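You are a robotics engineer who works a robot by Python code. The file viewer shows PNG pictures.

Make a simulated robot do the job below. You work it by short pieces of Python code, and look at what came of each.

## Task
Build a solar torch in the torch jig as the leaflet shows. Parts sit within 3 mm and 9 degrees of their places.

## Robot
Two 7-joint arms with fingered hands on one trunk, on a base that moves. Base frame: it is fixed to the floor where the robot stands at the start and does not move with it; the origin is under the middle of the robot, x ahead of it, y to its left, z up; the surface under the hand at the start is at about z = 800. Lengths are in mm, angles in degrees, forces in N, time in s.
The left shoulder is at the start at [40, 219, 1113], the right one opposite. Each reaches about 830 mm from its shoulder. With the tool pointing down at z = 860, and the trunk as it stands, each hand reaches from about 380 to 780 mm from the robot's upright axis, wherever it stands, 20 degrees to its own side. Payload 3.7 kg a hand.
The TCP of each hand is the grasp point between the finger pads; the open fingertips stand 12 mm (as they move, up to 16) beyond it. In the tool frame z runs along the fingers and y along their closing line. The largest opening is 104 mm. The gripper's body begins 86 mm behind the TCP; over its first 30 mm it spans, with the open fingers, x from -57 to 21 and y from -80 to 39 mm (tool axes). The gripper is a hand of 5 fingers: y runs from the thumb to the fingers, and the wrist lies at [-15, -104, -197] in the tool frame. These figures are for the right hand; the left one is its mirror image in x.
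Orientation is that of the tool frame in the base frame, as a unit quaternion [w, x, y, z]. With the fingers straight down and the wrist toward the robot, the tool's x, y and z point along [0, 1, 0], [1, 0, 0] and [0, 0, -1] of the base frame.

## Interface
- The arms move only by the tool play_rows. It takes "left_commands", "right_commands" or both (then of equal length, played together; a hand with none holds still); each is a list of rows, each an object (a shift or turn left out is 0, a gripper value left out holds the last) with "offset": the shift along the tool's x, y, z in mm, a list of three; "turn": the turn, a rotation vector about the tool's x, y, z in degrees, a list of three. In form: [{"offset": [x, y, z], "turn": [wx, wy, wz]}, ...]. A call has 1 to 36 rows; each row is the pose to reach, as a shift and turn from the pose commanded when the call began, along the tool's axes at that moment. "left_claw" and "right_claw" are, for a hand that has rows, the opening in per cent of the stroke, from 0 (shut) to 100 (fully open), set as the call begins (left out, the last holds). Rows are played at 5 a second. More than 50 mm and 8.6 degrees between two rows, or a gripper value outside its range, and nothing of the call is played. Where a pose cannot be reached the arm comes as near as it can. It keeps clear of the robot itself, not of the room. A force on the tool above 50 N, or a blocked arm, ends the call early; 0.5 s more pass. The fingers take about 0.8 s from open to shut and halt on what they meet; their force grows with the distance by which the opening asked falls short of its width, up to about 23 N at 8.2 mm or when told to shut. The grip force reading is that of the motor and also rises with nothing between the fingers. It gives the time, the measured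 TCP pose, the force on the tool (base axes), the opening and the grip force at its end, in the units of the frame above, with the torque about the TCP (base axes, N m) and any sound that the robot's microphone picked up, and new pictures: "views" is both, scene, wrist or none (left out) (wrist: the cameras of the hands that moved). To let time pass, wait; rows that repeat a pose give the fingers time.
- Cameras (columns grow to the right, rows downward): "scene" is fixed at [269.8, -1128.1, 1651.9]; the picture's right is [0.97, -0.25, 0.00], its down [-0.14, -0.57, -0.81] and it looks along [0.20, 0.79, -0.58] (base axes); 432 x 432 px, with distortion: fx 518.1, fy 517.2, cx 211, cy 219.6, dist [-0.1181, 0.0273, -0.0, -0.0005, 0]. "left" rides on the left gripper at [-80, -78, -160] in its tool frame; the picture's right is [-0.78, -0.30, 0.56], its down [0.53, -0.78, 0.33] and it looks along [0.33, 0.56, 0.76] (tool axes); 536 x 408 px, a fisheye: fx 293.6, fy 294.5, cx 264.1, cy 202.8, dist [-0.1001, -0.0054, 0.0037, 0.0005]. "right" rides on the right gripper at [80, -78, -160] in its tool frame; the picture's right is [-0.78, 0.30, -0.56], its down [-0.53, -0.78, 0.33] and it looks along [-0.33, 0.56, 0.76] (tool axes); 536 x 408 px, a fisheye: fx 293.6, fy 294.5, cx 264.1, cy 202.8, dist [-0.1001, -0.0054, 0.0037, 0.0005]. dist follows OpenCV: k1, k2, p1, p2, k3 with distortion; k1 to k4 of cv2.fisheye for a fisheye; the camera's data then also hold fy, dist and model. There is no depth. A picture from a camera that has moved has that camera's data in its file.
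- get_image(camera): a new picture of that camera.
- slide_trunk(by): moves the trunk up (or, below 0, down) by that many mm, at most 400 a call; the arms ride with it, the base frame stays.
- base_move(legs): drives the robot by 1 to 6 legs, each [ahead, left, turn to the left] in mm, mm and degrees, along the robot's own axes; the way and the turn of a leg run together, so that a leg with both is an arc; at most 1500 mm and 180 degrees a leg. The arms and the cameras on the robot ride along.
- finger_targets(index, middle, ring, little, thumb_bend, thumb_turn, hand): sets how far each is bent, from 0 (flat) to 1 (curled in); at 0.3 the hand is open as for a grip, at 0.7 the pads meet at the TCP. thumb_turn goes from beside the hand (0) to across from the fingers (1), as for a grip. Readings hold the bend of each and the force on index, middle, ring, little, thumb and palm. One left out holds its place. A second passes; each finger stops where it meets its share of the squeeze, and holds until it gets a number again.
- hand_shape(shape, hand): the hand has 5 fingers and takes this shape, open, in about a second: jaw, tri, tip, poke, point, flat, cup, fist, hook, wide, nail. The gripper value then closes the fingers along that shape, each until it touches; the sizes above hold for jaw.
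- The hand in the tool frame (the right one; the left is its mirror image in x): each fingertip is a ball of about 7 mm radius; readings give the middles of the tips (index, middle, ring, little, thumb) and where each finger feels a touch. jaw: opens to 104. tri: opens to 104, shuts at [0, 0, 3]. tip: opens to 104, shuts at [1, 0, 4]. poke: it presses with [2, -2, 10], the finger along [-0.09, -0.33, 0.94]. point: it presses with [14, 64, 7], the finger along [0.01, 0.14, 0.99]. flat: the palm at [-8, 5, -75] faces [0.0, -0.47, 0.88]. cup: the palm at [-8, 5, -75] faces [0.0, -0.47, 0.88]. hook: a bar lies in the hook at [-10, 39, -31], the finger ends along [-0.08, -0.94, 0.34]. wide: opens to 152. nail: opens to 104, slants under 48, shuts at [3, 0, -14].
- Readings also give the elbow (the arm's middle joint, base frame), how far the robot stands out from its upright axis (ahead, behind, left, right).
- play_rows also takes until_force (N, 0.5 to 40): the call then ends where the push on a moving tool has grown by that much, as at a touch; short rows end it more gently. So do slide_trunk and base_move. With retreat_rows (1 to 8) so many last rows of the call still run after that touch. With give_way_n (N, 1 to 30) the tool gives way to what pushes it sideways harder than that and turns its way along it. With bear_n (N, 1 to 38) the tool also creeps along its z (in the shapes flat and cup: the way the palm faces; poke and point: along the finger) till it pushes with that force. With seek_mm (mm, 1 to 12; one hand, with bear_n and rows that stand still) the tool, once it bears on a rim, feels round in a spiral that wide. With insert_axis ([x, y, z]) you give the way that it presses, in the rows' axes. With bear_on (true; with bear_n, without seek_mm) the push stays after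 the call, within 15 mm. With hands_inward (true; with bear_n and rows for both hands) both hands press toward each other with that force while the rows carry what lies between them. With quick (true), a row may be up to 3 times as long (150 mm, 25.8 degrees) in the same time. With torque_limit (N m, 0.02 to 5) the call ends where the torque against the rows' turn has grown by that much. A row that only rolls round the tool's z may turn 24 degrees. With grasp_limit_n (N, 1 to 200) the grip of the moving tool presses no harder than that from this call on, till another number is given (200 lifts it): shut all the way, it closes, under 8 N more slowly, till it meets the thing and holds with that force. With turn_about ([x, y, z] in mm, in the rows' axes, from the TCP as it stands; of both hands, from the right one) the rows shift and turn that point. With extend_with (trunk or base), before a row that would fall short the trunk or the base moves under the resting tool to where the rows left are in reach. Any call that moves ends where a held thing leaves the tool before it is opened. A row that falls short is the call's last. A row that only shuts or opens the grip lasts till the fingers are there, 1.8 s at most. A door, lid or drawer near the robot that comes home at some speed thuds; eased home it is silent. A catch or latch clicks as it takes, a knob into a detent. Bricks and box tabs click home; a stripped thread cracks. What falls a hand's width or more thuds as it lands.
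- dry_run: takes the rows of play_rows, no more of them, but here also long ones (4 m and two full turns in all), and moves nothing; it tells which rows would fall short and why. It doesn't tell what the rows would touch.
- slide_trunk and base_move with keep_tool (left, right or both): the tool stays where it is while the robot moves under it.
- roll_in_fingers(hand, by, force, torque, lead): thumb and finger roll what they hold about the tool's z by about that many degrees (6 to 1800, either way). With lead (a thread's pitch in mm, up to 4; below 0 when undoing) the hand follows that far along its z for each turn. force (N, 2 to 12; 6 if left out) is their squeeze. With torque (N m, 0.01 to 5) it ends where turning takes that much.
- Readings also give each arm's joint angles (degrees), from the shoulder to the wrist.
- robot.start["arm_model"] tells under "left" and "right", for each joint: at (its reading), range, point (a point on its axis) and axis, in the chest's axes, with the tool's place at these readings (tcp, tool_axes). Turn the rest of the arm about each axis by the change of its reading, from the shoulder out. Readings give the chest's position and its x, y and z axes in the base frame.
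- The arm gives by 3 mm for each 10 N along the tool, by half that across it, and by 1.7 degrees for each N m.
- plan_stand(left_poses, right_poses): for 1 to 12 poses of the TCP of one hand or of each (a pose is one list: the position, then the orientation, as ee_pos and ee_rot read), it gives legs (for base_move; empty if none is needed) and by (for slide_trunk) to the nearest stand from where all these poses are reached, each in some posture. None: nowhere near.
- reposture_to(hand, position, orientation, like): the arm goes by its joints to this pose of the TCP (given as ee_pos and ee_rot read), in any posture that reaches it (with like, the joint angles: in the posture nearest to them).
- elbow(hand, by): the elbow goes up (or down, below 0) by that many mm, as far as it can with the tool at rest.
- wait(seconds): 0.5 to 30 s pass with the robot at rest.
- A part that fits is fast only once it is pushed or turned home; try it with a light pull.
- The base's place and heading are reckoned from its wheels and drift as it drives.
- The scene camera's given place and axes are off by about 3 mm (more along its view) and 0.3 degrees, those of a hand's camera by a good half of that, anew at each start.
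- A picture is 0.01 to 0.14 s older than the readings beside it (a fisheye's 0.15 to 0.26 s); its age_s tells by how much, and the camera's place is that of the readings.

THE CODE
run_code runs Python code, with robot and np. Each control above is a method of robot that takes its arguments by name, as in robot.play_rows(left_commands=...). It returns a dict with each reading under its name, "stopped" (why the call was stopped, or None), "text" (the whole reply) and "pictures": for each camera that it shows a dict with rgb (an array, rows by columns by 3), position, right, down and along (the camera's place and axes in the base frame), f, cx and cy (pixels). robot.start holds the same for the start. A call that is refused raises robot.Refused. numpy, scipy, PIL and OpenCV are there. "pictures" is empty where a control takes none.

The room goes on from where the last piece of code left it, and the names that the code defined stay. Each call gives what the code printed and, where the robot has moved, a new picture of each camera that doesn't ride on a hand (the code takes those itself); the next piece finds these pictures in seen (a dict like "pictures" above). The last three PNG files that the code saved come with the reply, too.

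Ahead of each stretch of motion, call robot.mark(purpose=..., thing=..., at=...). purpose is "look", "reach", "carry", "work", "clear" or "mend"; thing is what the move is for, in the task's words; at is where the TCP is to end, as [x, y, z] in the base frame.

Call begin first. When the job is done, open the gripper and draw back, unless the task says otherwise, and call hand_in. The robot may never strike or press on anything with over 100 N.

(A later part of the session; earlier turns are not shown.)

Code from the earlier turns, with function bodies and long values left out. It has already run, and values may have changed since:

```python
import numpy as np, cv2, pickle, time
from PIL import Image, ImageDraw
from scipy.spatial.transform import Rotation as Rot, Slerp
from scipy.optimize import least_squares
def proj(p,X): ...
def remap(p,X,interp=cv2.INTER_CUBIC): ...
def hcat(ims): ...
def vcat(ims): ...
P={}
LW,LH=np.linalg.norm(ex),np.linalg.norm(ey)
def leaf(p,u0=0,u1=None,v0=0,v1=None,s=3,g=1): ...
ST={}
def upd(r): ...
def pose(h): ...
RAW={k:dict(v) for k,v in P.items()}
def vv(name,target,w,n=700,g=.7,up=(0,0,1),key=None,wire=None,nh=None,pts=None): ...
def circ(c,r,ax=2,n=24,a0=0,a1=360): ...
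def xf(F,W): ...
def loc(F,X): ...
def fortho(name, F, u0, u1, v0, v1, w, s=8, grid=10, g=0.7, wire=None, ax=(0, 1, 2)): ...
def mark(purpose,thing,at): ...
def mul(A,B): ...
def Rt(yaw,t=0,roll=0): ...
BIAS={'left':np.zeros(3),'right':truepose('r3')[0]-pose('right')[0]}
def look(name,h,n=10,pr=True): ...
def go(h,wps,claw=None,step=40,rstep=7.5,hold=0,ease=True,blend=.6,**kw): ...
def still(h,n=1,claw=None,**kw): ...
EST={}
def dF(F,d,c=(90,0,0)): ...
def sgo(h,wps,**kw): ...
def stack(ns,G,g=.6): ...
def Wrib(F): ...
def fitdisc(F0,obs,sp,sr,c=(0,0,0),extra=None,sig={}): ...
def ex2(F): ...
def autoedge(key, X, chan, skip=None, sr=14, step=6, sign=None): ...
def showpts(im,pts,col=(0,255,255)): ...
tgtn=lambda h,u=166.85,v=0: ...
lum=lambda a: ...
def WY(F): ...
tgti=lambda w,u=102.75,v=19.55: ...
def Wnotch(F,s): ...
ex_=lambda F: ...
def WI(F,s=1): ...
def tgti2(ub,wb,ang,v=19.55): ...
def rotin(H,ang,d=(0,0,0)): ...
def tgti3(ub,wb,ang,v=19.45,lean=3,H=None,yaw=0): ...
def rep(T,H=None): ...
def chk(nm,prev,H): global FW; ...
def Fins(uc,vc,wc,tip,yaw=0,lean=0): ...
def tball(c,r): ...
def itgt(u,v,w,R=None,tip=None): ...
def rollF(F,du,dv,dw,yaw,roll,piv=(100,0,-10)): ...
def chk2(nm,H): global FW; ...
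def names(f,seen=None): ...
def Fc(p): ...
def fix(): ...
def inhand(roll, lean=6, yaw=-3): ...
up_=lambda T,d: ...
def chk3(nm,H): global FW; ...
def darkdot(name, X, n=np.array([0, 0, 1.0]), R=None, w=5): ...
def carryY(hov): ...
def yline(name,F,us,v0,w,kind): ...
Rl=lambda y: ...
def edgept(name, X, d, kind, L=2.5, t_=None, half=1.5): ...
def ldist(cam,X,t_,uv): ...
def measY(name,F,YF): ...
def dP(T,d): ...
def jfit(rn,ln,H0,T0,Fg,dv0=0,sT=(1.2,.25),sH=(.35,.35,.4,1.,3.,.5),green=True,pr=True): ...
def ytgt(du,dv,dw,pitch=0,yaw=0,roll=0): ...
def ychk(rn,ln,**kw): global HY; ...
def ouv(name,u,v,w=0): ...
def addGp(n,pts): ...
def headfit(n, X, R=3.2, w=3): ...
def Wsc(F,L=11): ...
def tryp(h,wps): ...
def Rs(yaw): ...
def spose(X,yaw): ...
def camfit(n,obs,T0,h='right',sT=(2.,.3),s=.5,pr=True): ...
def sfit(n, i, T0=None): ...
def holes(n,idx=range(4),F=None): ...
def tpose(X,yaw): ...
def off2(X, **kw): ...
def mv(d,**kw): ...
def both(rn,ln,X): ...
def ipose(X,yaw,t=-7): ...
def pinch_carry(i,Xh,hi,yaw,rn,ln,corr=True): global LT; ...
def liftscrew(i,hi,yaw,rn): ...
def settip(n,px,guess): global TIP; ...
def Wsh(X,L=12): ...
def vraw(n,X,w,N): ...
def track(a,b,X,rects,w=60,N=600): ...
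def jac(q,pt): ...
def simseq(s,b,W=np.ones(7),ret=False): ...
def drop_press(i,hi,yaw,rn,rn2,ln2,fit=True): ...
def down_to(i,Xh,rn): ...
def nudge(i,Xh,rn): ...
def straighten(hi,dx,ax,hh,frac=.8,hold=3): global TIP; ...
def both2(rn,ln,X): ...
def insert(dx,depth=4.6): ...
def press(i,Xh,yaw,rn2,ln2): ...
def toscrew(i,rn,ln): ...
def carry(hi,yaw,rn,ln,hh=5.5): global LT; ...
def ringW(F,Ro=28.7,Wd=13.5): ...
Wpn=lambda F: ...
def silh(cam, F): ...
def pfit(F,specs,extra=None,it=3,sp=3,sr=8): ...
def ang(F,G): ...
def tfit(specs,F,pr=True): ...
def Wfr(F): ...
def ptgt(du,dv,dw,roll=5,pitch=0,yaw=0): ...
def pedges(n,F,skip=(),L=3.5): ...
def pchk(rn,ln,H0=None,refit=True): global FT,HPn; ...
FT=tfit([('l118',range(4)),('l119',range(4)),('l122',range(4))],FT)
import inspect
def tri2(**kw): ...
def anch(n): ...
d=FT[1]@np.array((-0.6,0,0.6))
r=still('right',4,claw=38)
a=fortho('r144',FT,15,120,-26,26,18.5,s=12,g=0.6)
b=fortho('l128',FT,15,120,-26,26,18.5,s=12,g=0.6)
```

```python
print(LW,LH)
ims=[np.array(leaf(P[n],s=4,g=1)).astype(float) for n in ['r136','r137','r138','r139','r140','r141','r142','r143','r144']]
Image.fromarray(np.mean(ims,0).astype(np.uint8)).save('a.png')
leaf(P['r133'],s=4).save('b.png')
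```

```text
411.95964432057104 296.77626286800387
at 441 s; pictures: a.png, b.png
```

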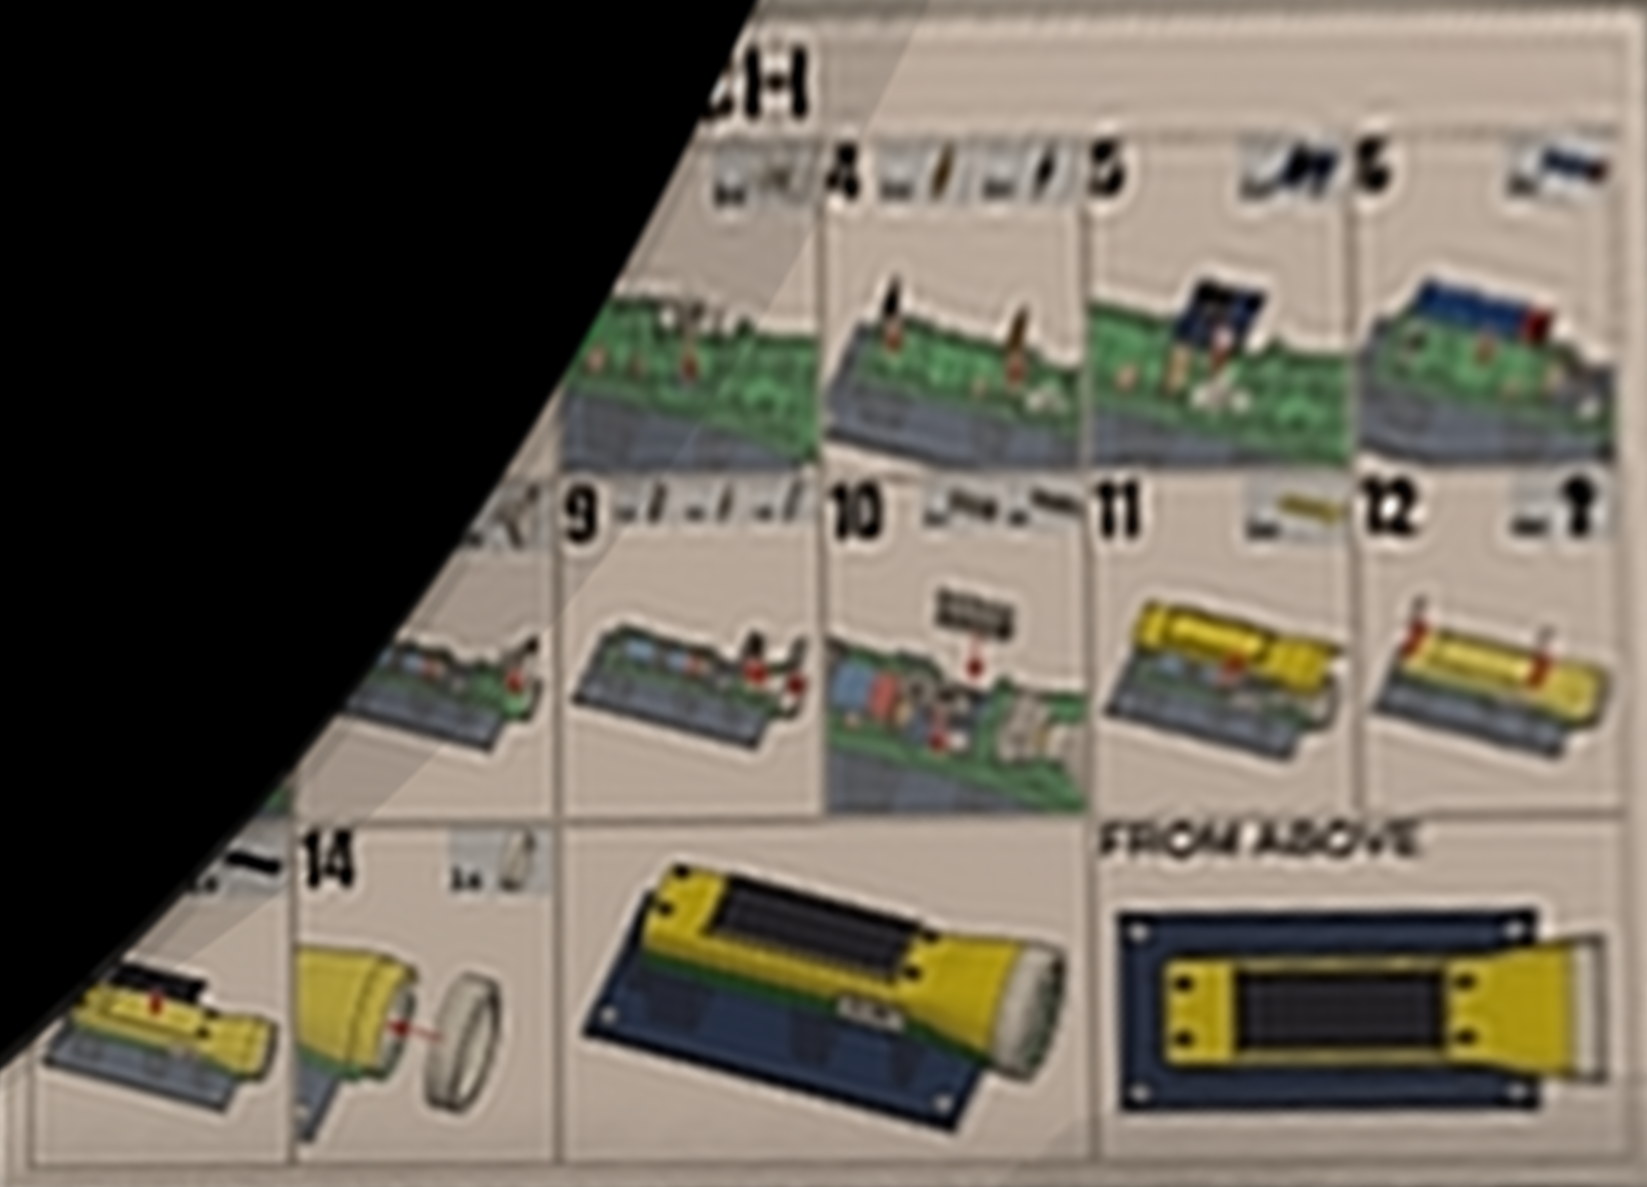

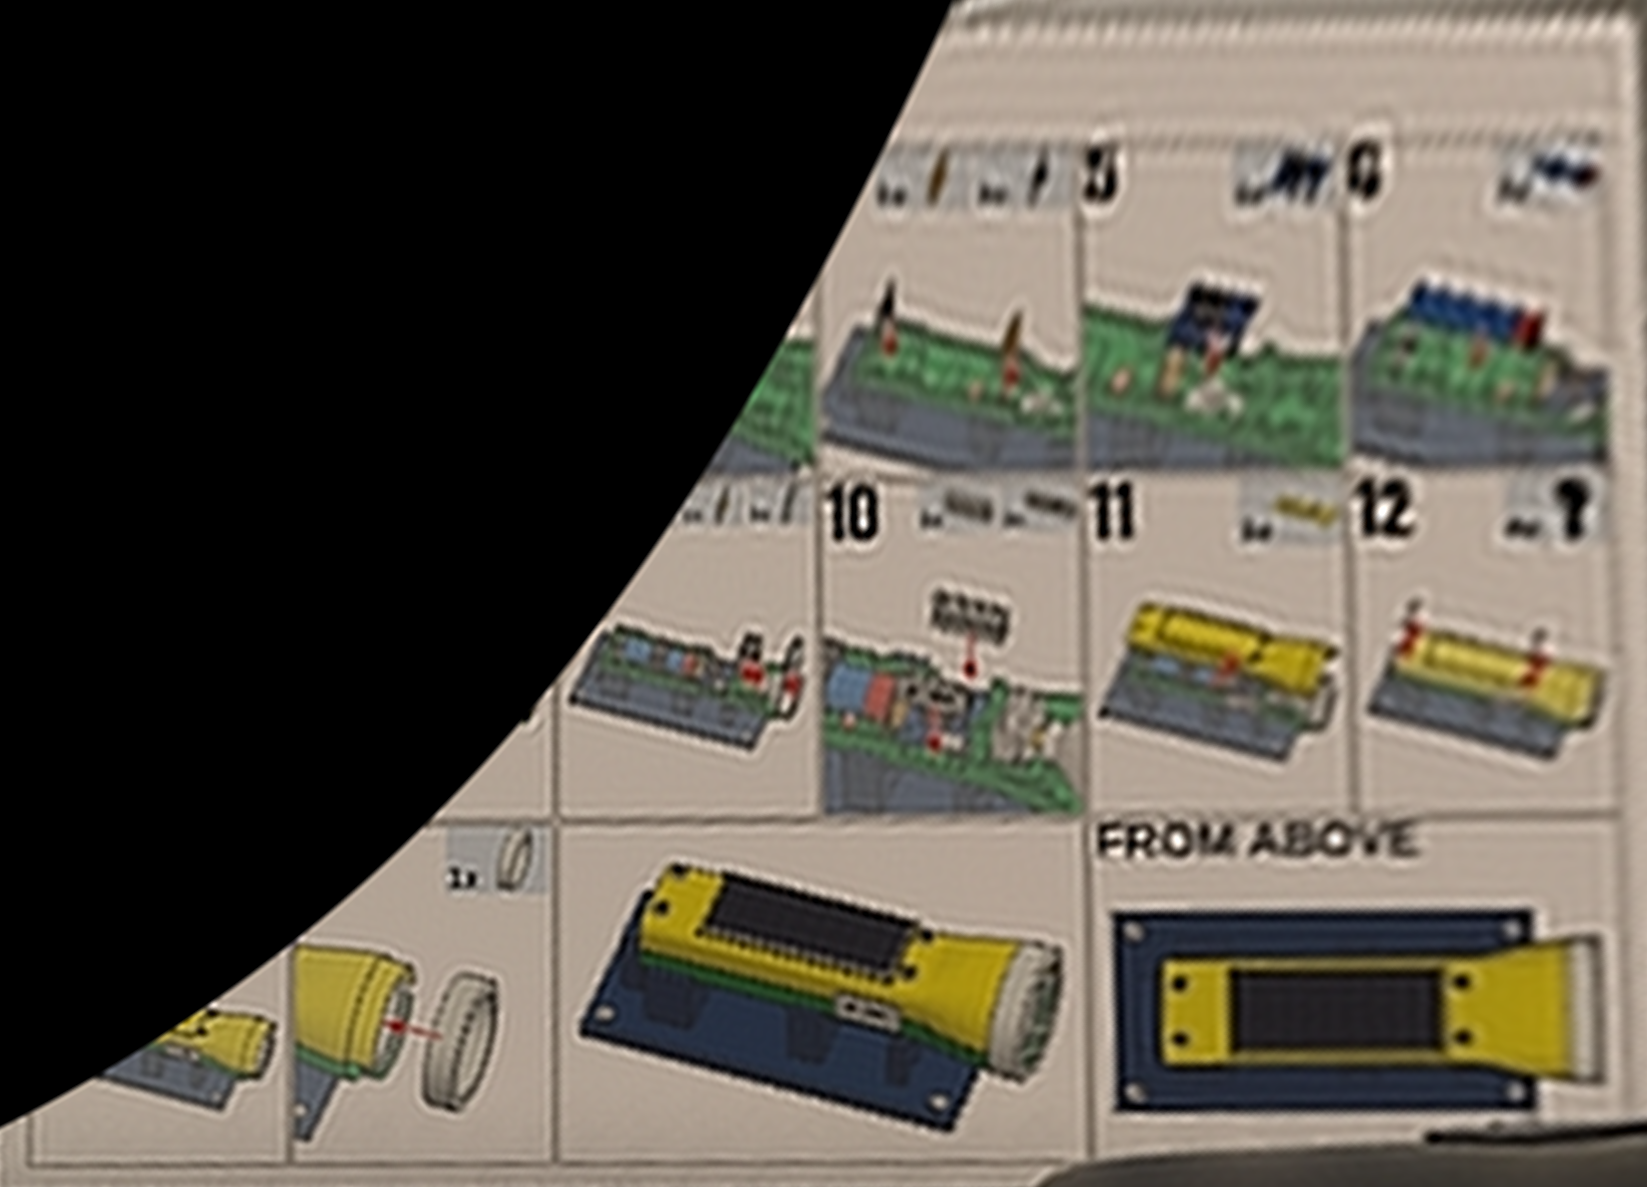

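```python
T=EST['right']; R=T[1]
nt=np.array((1.5,0,-7.))
print(loc(FT,xf(T,nt)))
Xp=xf(FT,(68.75,0,18.6))
pA=T[0]+FT[1]@np.array((-6,0,6.))
pB=Xp+np.array((0,0,2.0))-R@nt
mark('work','solar panel',Xp-R@nt)
r=go('right',[(pA,R)],step=8)
r=go('right',[((pA+pB)/2+np.array((0,0,2.)),R),(pB,R)],claw=14,step=5,hold=1,grasp_limit_n=200)
print(r['right_fingertips'])
r=still('right',6,bear_n=7,insert_axis=list(EST['right'][1].T@np.array([0,0,-1.])))
print([l for l in r['text'].split('\n') if 'heard' in l or 'sound' in l])
look('r145','right'); look('l129','left'); anch('r145'); anch('l129')
hcat([vv(n,xf(FT,(68,0,20)),120,800,0.6) for n in ('r145','l129')]).save('a.png')
```

```text
[84.22  1.49 18.53]
[441.8] stop=None pos=[456.1, -171.5, 861.3] F=[0.7, 0.1, -0.5] T=[-0.01, 0.01, -0.02] gap=39.9 gf=0.1 ff=[0.1, 0.0, 0.1, 0.0, 0.0, 0.0]
    right joints allow a turn about the tool's z of: [310.0, -40.0]
[443.1] stop=None pos=[453.5, -163.6, 858.3] F=[-1.2, -1.2, -0.4] T=[-0.02, 0.01, -0.02] gap=13.6 gf=0.1 ff=[0.0, 0.0, 0.0, 0.0, 0.1, 0.1]
    right joints allow a turn about the tool's z of: [310.0, -40.0]
[[3.4, 13.2, -13.7], [-7.9, -4.3, -47.6], [-25.3, -7.7, -55.8], [-36.4, -8.1, -62.1], [3.1, -14.0, -16.1]]
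[444.8] stop=None pos=[454.5, -163.5, 852.8] F=[-0.1, -0.8, 8.5] T=[0.11, -0.02, 0.0] gap=14.3 gf=0.0 ff=[5.4, 0.0, 0.0, 0.1, 2.1, 0.0]
    right joints allow a turn about the tool's z of: [310.0, -40.0] | heard: snap
   tips [3.0, 13.6, -13.9] [2.1, -15.1, -15.9] touch [[7.1, 11.1, -7.1], None, None, None, [3.4, -14.9, -8.0]] meanF [0.31, -0.69, 5.8]
['heard: snap']
r145 127 before 1.39 after 0.21 [-0.56 -0.09 -0.64 -0.18  0.05  0.12]
  true [ 455.27 -164.71  853.36] bias [ 0.77 -1.21  0.56] yaw 10.7 bolts 2
l129 44 before 0.17 after 0.12 [-0.28  0.21  0.01 -0.01  0.04 -0.06]
  true [398.69  84.47 913.47] bias [ 0.49 -1.13 -0.33] yaw -10.0 bolts 3
r145 screws off [[-0.68, -0.11, 0.0], [-0.73, -0.17, 0.0]]
l129 screws off [[0.0, -0.0, 0.0], [0.02, -0.3, 0.0]]
at 445 s; pictures: scene, a.png
```

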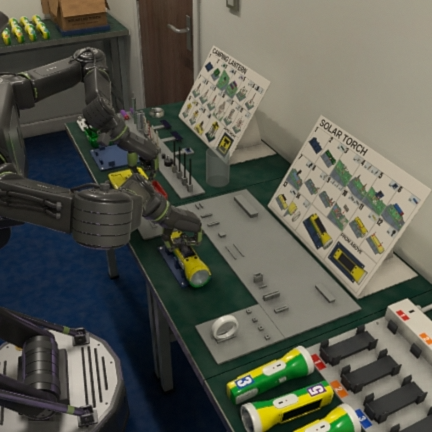

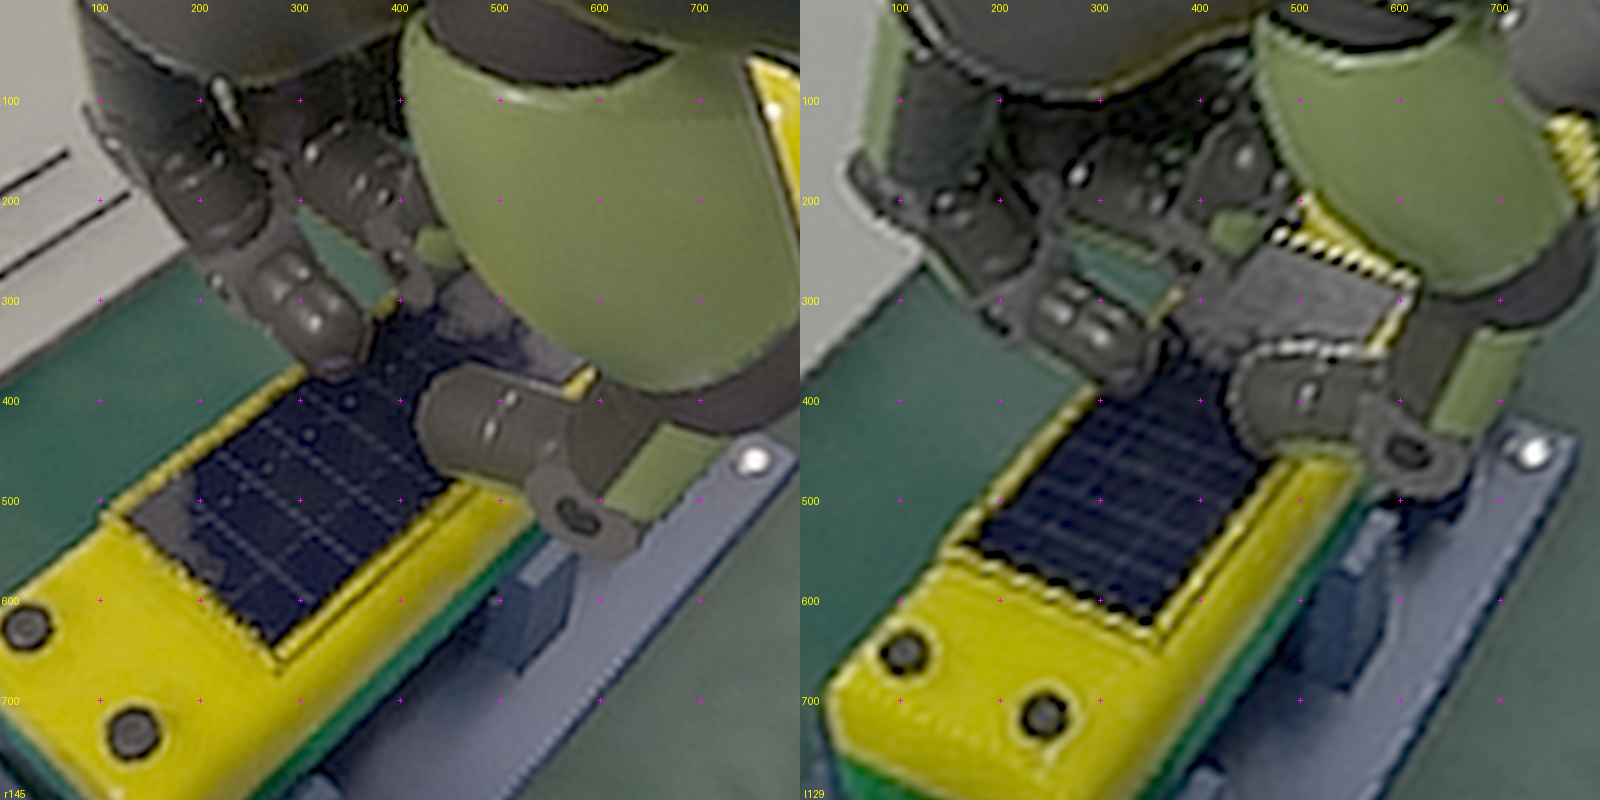

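```python
T=EST['right']
Rg=Rt(10.0,0,0)
print(np.round(Rg,2), np.degrees(np.arctan2(FT[1][1,1],FT[1][0,1])))
ph=np.array((485.5,-417,892.))
mark('reach','white ring',(485.5,-417,840))
w=[(T[0]+np.array((0,-2,14.)),T[1],14),(np.array((463,-215,898.)),Rt(10.3,0,0)),(np.array((481,-390,900.)),Rg),(ph,Rg,20)]
r=sgo('right',w,step=40)
upd(robot.hand_shape(shape='tip',hand='right'))
print(ST['right_fingertips'],ST['right_ee_pos'])
EST['right']=(pose('right')[0]+BIAS['right'],pose('right')[1])
look('r146','right')
vv('r146',np.array((485.5,-417,837.)),110,1000,0.8,wire=ringW((np.array((485.5,-417,837.)),FT[1]))).save('a.png')
Image.fromarray(RAW['r146']['rgb']).resize((1072,816),Image.LANCZOS).save('c.png')
```

```text
[[-0.17  0.98  0.  ]
 [ 0.98  0.17  0.  ]
 [ 0.    0.   -1.  ]] 9.666128342287081
10 rows: every row is in reach
right fingertips at the last pose, as now bent (base frame): [[497.0, -410.0, 903.0], [482.0, -424.0, 936.0], [482.0, -441.0, 944.0], [483.0, -452.0, 951.0], [469.0, -416.0, 904.0]]
[447.9] stop=None pos=[486.9, -415.8, 889.5] F=[-0.3, 0.3, -0.2] T=[-0.05, -0.04, -0.02] gap=15.2 gf=0.1 ff=[0.0, 0.1, 0.1, 0.0, 0.1, 0.0]
    right joints allow a turn about the tool's z of: [340.0, 0.0]
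[[0.1, 58.0, 1.9], [-7.6, -3.0, -46.6], [-25.4, -7.5, -55.0], [-36.4, -8.1, -62.1], [0.4, -56.7, 1.7]] [486.8, -415.8, 889.8]
r146 31 before 0.61 after 0.30 [-0.09 -0.18 -0.3  -0.06  0.    0.07]
  true [ 486.89 -416.71  890.52] bias [ 0.09 -0.91  0.72] yaw 9.9 bolts 1
at 449 s; pictures: scene, a.png, c.png
```

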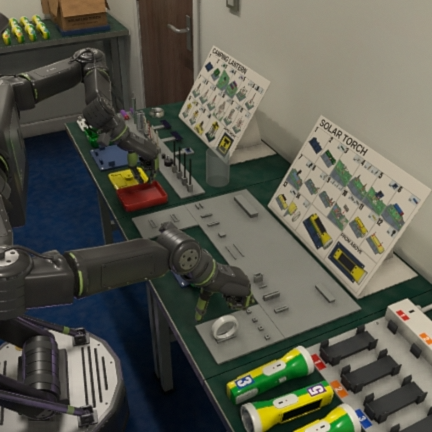

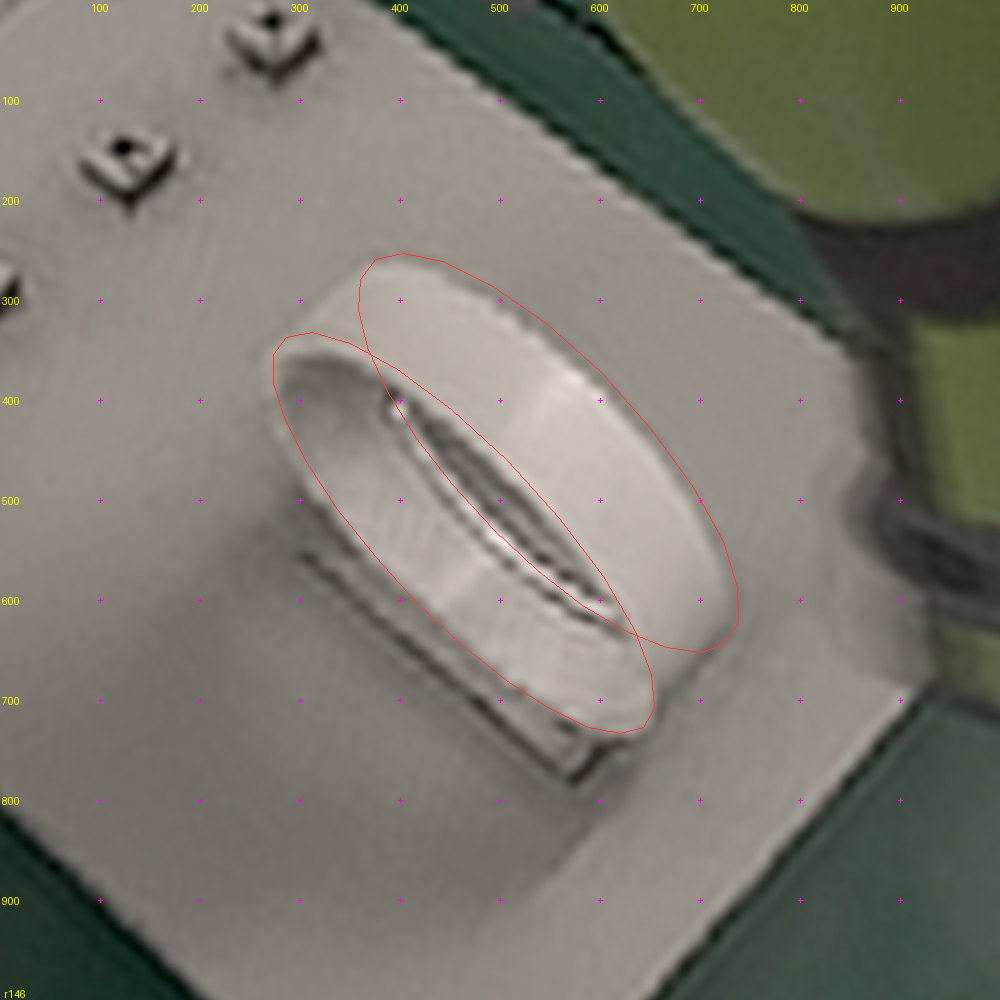

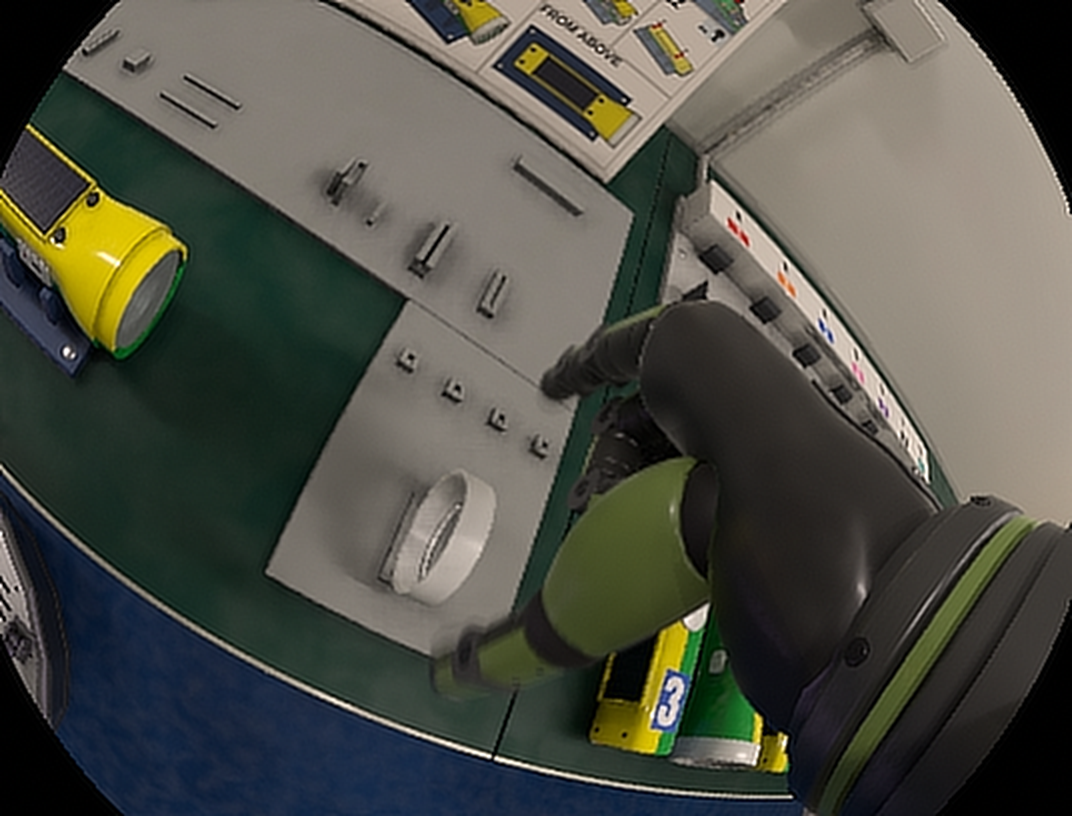

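```python
Xr=np.array((485.5,-417,837.))
im=vv('r146',Xr,75,1000,1.0,key='R1')
def stretch(im,lo,hi):
    a=np.array(im).astype(float); return Image.fromarray(np.clip((a-lo)/(hi-lo)*255,0,255).astype(np.uint8))
stretch(im,70,225).save('a.png')
def neckW(F,Rn=26.2): return xf(F,[circ((158.3,0,0),Rn,0),circ((169.6,0,0),Rn,0)])
a=vv('r146',xf(FT,(163,0,0)),80,800,0.7,key='N1',wire=neckW(FT)); b=vv('r146',xf(FT,(163,0,0)),80,800,0.7,key='N1')
hcat([a,b]).save('b.png')
# other views of the ring
for n in P:
    if n[0]=='r' and n[1:].isdigit() and int(n[1:])>100:
        uv=proj(P[n],Xr); d=np.linalg.norm(P[n]['position']-Xr)
        if d<290 and 40<uv[0]<500 and 30<uv[1]<380: print(n,np.round(uv),round(d),np.round(FT[1].T@(P[n]['position']-Xr)))
```

```text
r111 [286. 345.] 235 [-121.  166.  115.]
r112 [301. 348.] 231 [-121.  168.  102.]
r113 [299. 350.] 228 [-119.  165.  103.]
r114 [268. 341.] 244 [-123.  164.  133.]
r122 [276. 374.] 222 [-93. 168. 111.]
r123 [284. 374.] 216 [-93. 165. 103.]
r124 [285. 376.] 216 [-91. 167. 102.]
r125 [254. 365.] 233 [-96. 166. 132.]
r146 [221. 269.] 241 [-80. -75. 214.]
at 449 s; pictures: a.png, b.png
```

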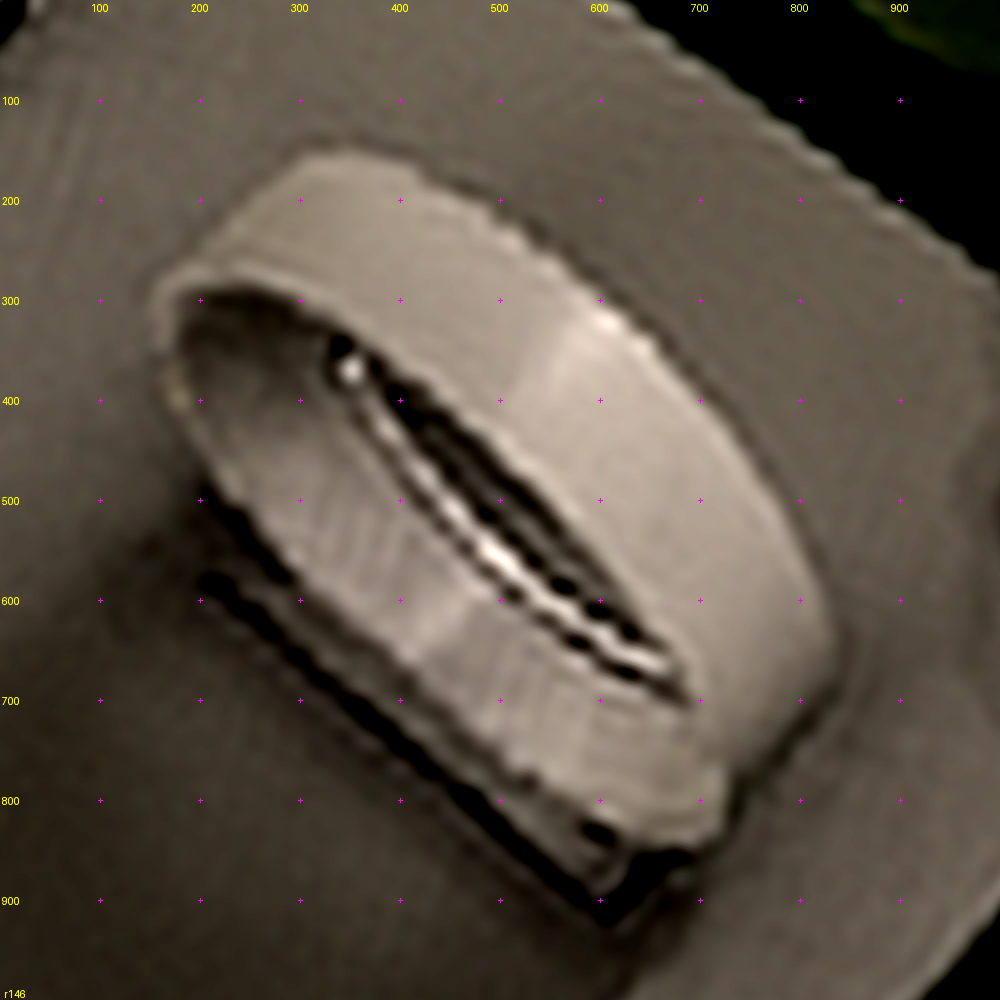

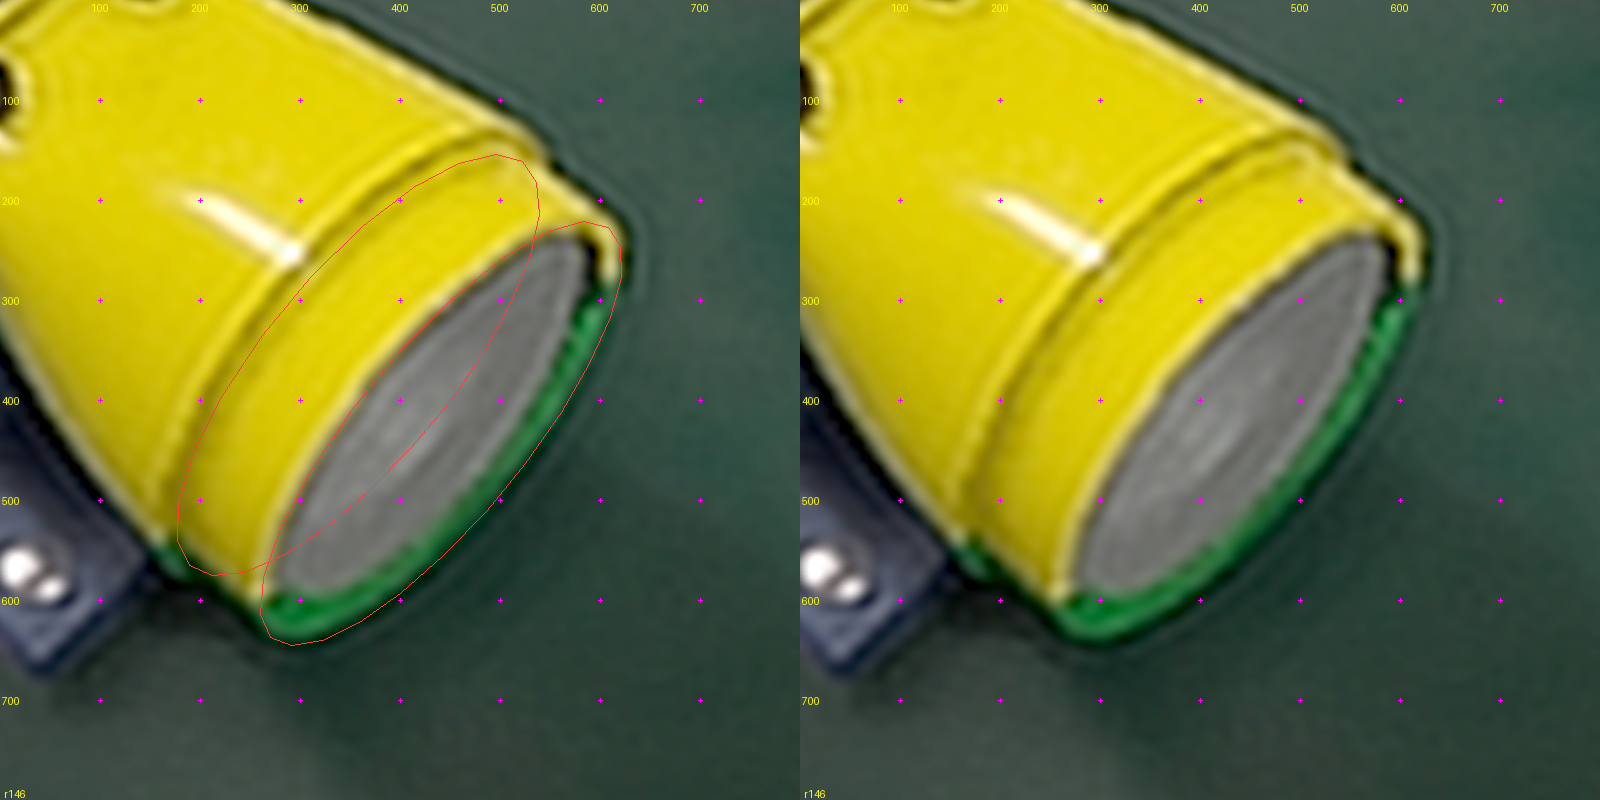

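```python
FRg=(Xr.copy(),FT[1].copy())
a=stretch(vv('r112',Xr,75,800,1.0,key='R2'),70,225); b=stretch(vv('r125',Xr,75,800,1.0,key='R3'),70,225)
c=vv('r112',Xr,75,800,1.0,wire=ringW(FRg)); d=vv('r125',Xr,75,800,1.0,wire=ringW(FRg))
vcat([hcat([a,b]),hcat([c,d])]).save('a.png')
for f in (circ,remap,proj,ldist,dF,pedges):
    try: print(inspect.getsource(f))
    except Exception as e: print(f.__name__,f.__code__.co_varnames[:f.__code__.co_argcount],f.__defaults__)
```

```text
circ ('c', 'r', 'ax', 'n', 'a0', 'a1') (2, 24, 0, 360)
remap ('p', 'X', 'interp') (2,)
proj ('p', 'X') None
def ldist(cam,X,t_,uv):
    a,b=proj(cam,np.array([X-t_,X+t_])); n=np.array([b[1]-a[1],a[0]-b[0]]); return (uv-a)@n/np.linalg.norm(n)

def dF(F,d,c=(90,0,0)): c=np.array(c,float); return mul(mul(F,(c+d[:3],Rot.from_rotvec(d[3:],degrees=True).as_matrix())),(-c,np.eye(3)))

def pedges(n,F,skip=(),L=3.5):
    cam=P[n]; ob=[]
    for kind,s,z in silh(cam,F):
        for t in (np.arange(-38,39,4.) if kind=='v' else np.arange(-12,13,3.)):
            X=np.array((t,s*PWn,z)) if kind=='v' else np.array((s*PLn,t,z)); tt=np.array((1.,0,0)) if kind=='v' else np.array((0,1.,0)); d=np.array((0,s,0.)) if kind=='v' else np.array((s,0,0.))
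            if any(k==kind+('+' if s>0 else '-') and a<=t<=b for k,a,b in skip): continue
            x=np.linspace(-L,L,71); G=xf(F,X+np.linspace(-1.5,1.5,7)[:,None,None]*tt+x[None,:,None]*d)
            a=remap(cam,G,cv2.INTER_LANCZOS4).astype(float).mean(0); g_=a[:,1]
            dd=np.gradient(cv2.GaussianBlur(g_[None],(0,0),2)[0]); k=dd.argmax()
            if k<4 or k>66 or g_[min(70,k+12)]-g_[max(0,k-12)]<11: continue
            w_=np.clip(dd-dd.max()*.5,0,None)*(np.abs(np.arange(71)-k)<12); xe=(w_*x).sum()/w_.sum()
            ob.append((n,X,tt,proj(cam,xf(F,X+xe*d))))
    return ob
at 449 s; pictures: a.png
```

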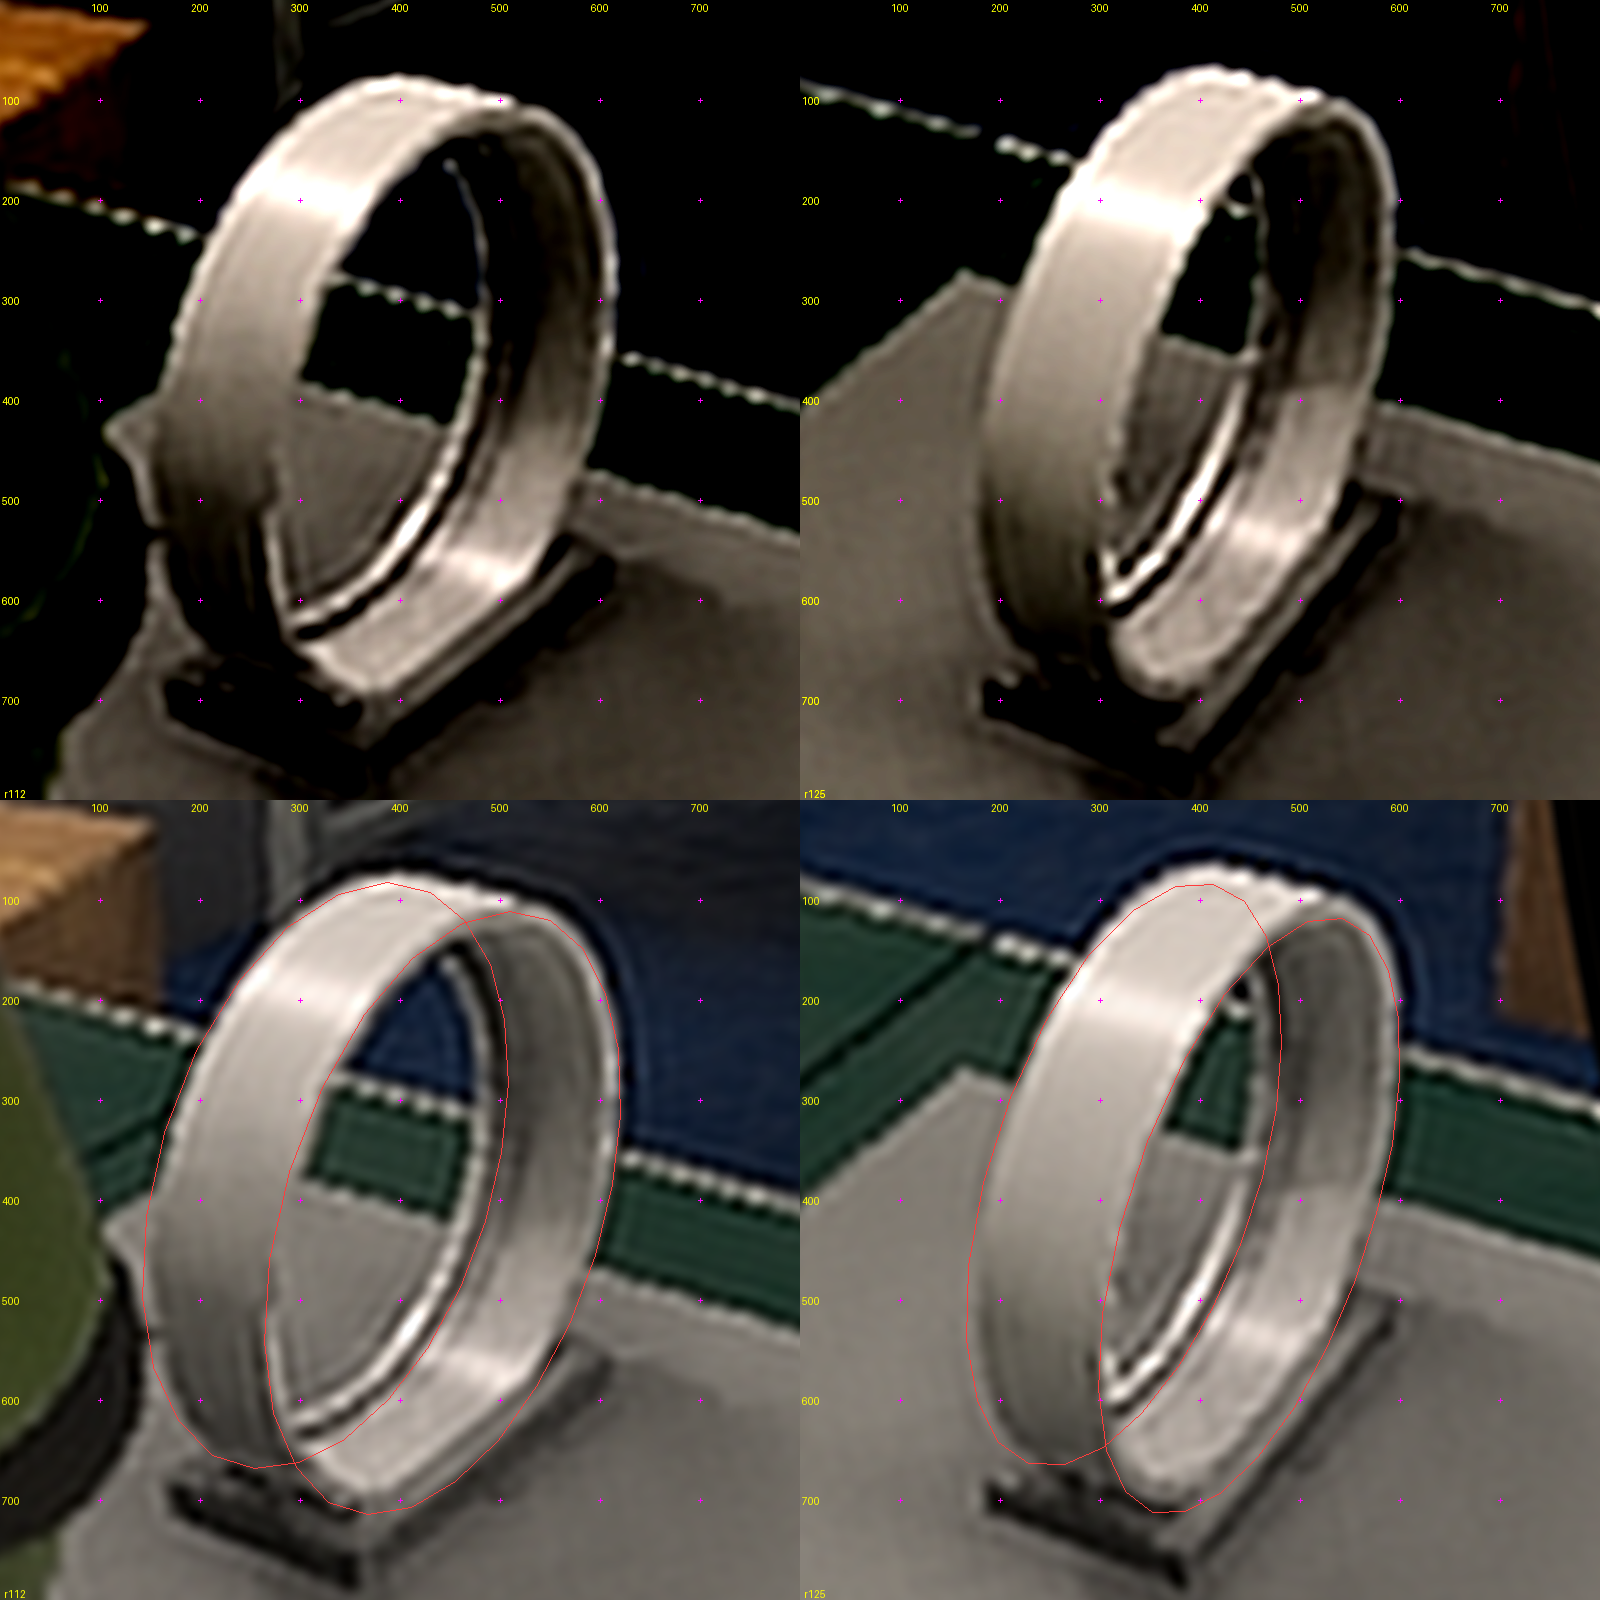

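```python
def cpt(F,u,R_,a): a=np.radians(a); return xf(F,np.stack([np.zeros_like(a)+u,R_*np.cos(a),R_*np.sin(a)],-1))
def cedges(n,F,u,R_,angs,sign,L=3.,thr=14,ch=None):
    # sign=+1: brighter inside the projected circle; returns (angle, uv)
    cam=P[n]; img=cam['rgb'].astype(np.float32); img=img.mean(2) if ch is None else img@np.array(ch,np.float32)
    c0=proj(cam,xf(F,(u,0,0))); out=[]
    for a in angs:
        q=proj(cam,cpt(F,u,R_,np.array([a-1.,a,a+1.]))); t=q[2]-q[0]; t/=np.linalg.norm(t); nn=np.array((t[1],-t[0])); nn*=np.sign(nn@(q[1]-c0))
        x=np.linspace(-L,L,61); G=q[1]+x[None,:,None]*nn+np.linspace(-1,1,5)[:,None,None]*t
        g_=cv2.remap(img,G[...,0].astype(np.float32),G[...,1].astype(np.float32),cv2.INTER_LANCZOS4).mean(0)
        dd=-sign*np.gradient(cv2.GaussianBlur(g_[None],(0,0),2)[0]); k=dd.argmax()
        if k<3 or k>57 or sign*(g_[max(0,k-10)]-g_[min(60,k+10)])<thr: continue
        w_=np.clip(dd-dd.max()*.5,0,None)*(np.abs(np.arange(61)-k)<12); xe=(w_*x).sum()/w_.sum()
        out.append((a,q[1]+xe*nn,nn))
    return out
def vis(n,F,u,R_,step=6):
    # angles whose outer surface faces the camera
    c=loc(F,P[n]['position']); a=np.arange(0,360,step); f=c[1]*np.cos(np.radians(a))+c[2]*np.sin(np.radians(a))-R_
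    f=f/np.hypot(c[1],c[2]); return a,f
def ringobs(n,F,S,L=3.,thr=14,skip=None):
    Ro,Ri,W=S; a,f=vis(n,F,0,Ro); ob=[]
    ob+=[(n,'BO',)+e for e in cedges(n,F,W/2,Ro,a[f>0.08],+1,L,thr)]
    ob+=[(n,'OO',)+e for e in cedges(n,F,-W/2,Ro,a[f<-0.08],+1,L,thr)]
    ob+=[(n,'OI',)+e for e in cedges(n,F,-W/2,Ri,a[f>-0.1],-1,L,thr)]
    if skip: ob=[o for o in ob if not skip(o)]
    return ob
def rres(o,F,S):
    n,k,a,uv,nn=o; Ro,Ri,W=S; u,R_={'BO':(W/2,Ro),'OO':(-W/2,Ro),'OI':(-W/2,Ri)}[k]
    q=proj(P[n],cpt(F,u,R_,np.array([a-1.,a,a+1.]))); t=q[2]-q[0]; t/=np.linalg.norm(t); m=np.array((t[1],-t[0])); m*=np.sign(m@nn)
    return (uv-q[1])@m
def rF(F,x): return mul(F,(np.array(x[:3]),Rot.from_rotvec((0,x[3],x[4]),degrees=True).as_matrix()))
S=np.array((28.7,26.6,13.5)); F=FRg
names=['r146','r112','r125','r122','r114']
sk=lambda o: o[1]=='OO' and 245<o[2]<295
for it in range(4):
    ob=sum([ringobs(n,F,S,3. if it<2 else 1.8,skip=sk) for n in names],[])
    def f(x):
        G=rF(F,x); 
        return np.r_[[(rres(o,G,x[5:8])-o[4]@x[8+2*names.index(o[0]):10+2*names.index(o[0])])/.3 for o in ob],x[8:10]/.15,x[10:]/.6]
    o_=least_squares(f,np.r_[np.zeros(5),S,np.zeros(2*len(names))],loss='soft_l1'); F=rF(F,o_.x); S=o_.x[5:8]
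    print(len(ob),'rms %.2f'%np.sqrt(np.mean(o_.fun**2)),np.round(F[0],2),np.round(S,2),np.round(FT[1].T@F[1][:,0],3),np.round(o_.x[8:],1))
FRg=F; SR=S.copy()
def rW(F,S=None):
    Ro,Ri,W=SR if S is None else S; return xf(F,[circ((-W/2,0,0),Ro,0,48),circ((W/2,0,0),Ro,0,48),circ((-W/2,0,0),Ri,0,48)])
hcat([vv(n,F[0],75,800,1.0,wire=rW(F)) for n in ('r146','r112')]).save('a.png')
print(np.round(np.sqrt(np.diag(np.linalg.inv(o_.jac.T@o_.jac)))[:8],2))
```

```text
317 rms 2.27 [ 485.56 -416.1   838.17] [28.61 26.6  12.34] [ 1.    0.01 -0.  ] [-0.9 -0.1  0.4 -0.4  1.4 -0.1  0.4  0.3  1.2  0.5]
331 rms 2.23 [ 485.27 -416.09  838.95] [28.19 26.4  12.41] [ 1.    0.01 -0.01] [-1.1 -0.1 -0.1 -0.6  1.1 -0.2 -0.   0.2  0.8  0.5]
322 rms 1.47 [ 484.99 -416.02  839.07] [28.04 26.37 12.46] [ 1.    0.   -0.01] [-0.9 -0.1 -0.1 -0.8  1.  -0.5 -0.1 -0.1  0.8  0.2]
323 rms 1.49 [ 484.89 -416.    839.12] [27.99 26.32 12.46] [ 1.    0.   -0.01] [-0.9 -0.1 -0.1 -0.8  1.  -0.5 -0.2 -0.2  0.8  0.2]
[0.28 0.22 0.34 0.14 0.13 0.06 0.07 0.09]
at 449 s; pictures: a.png
```

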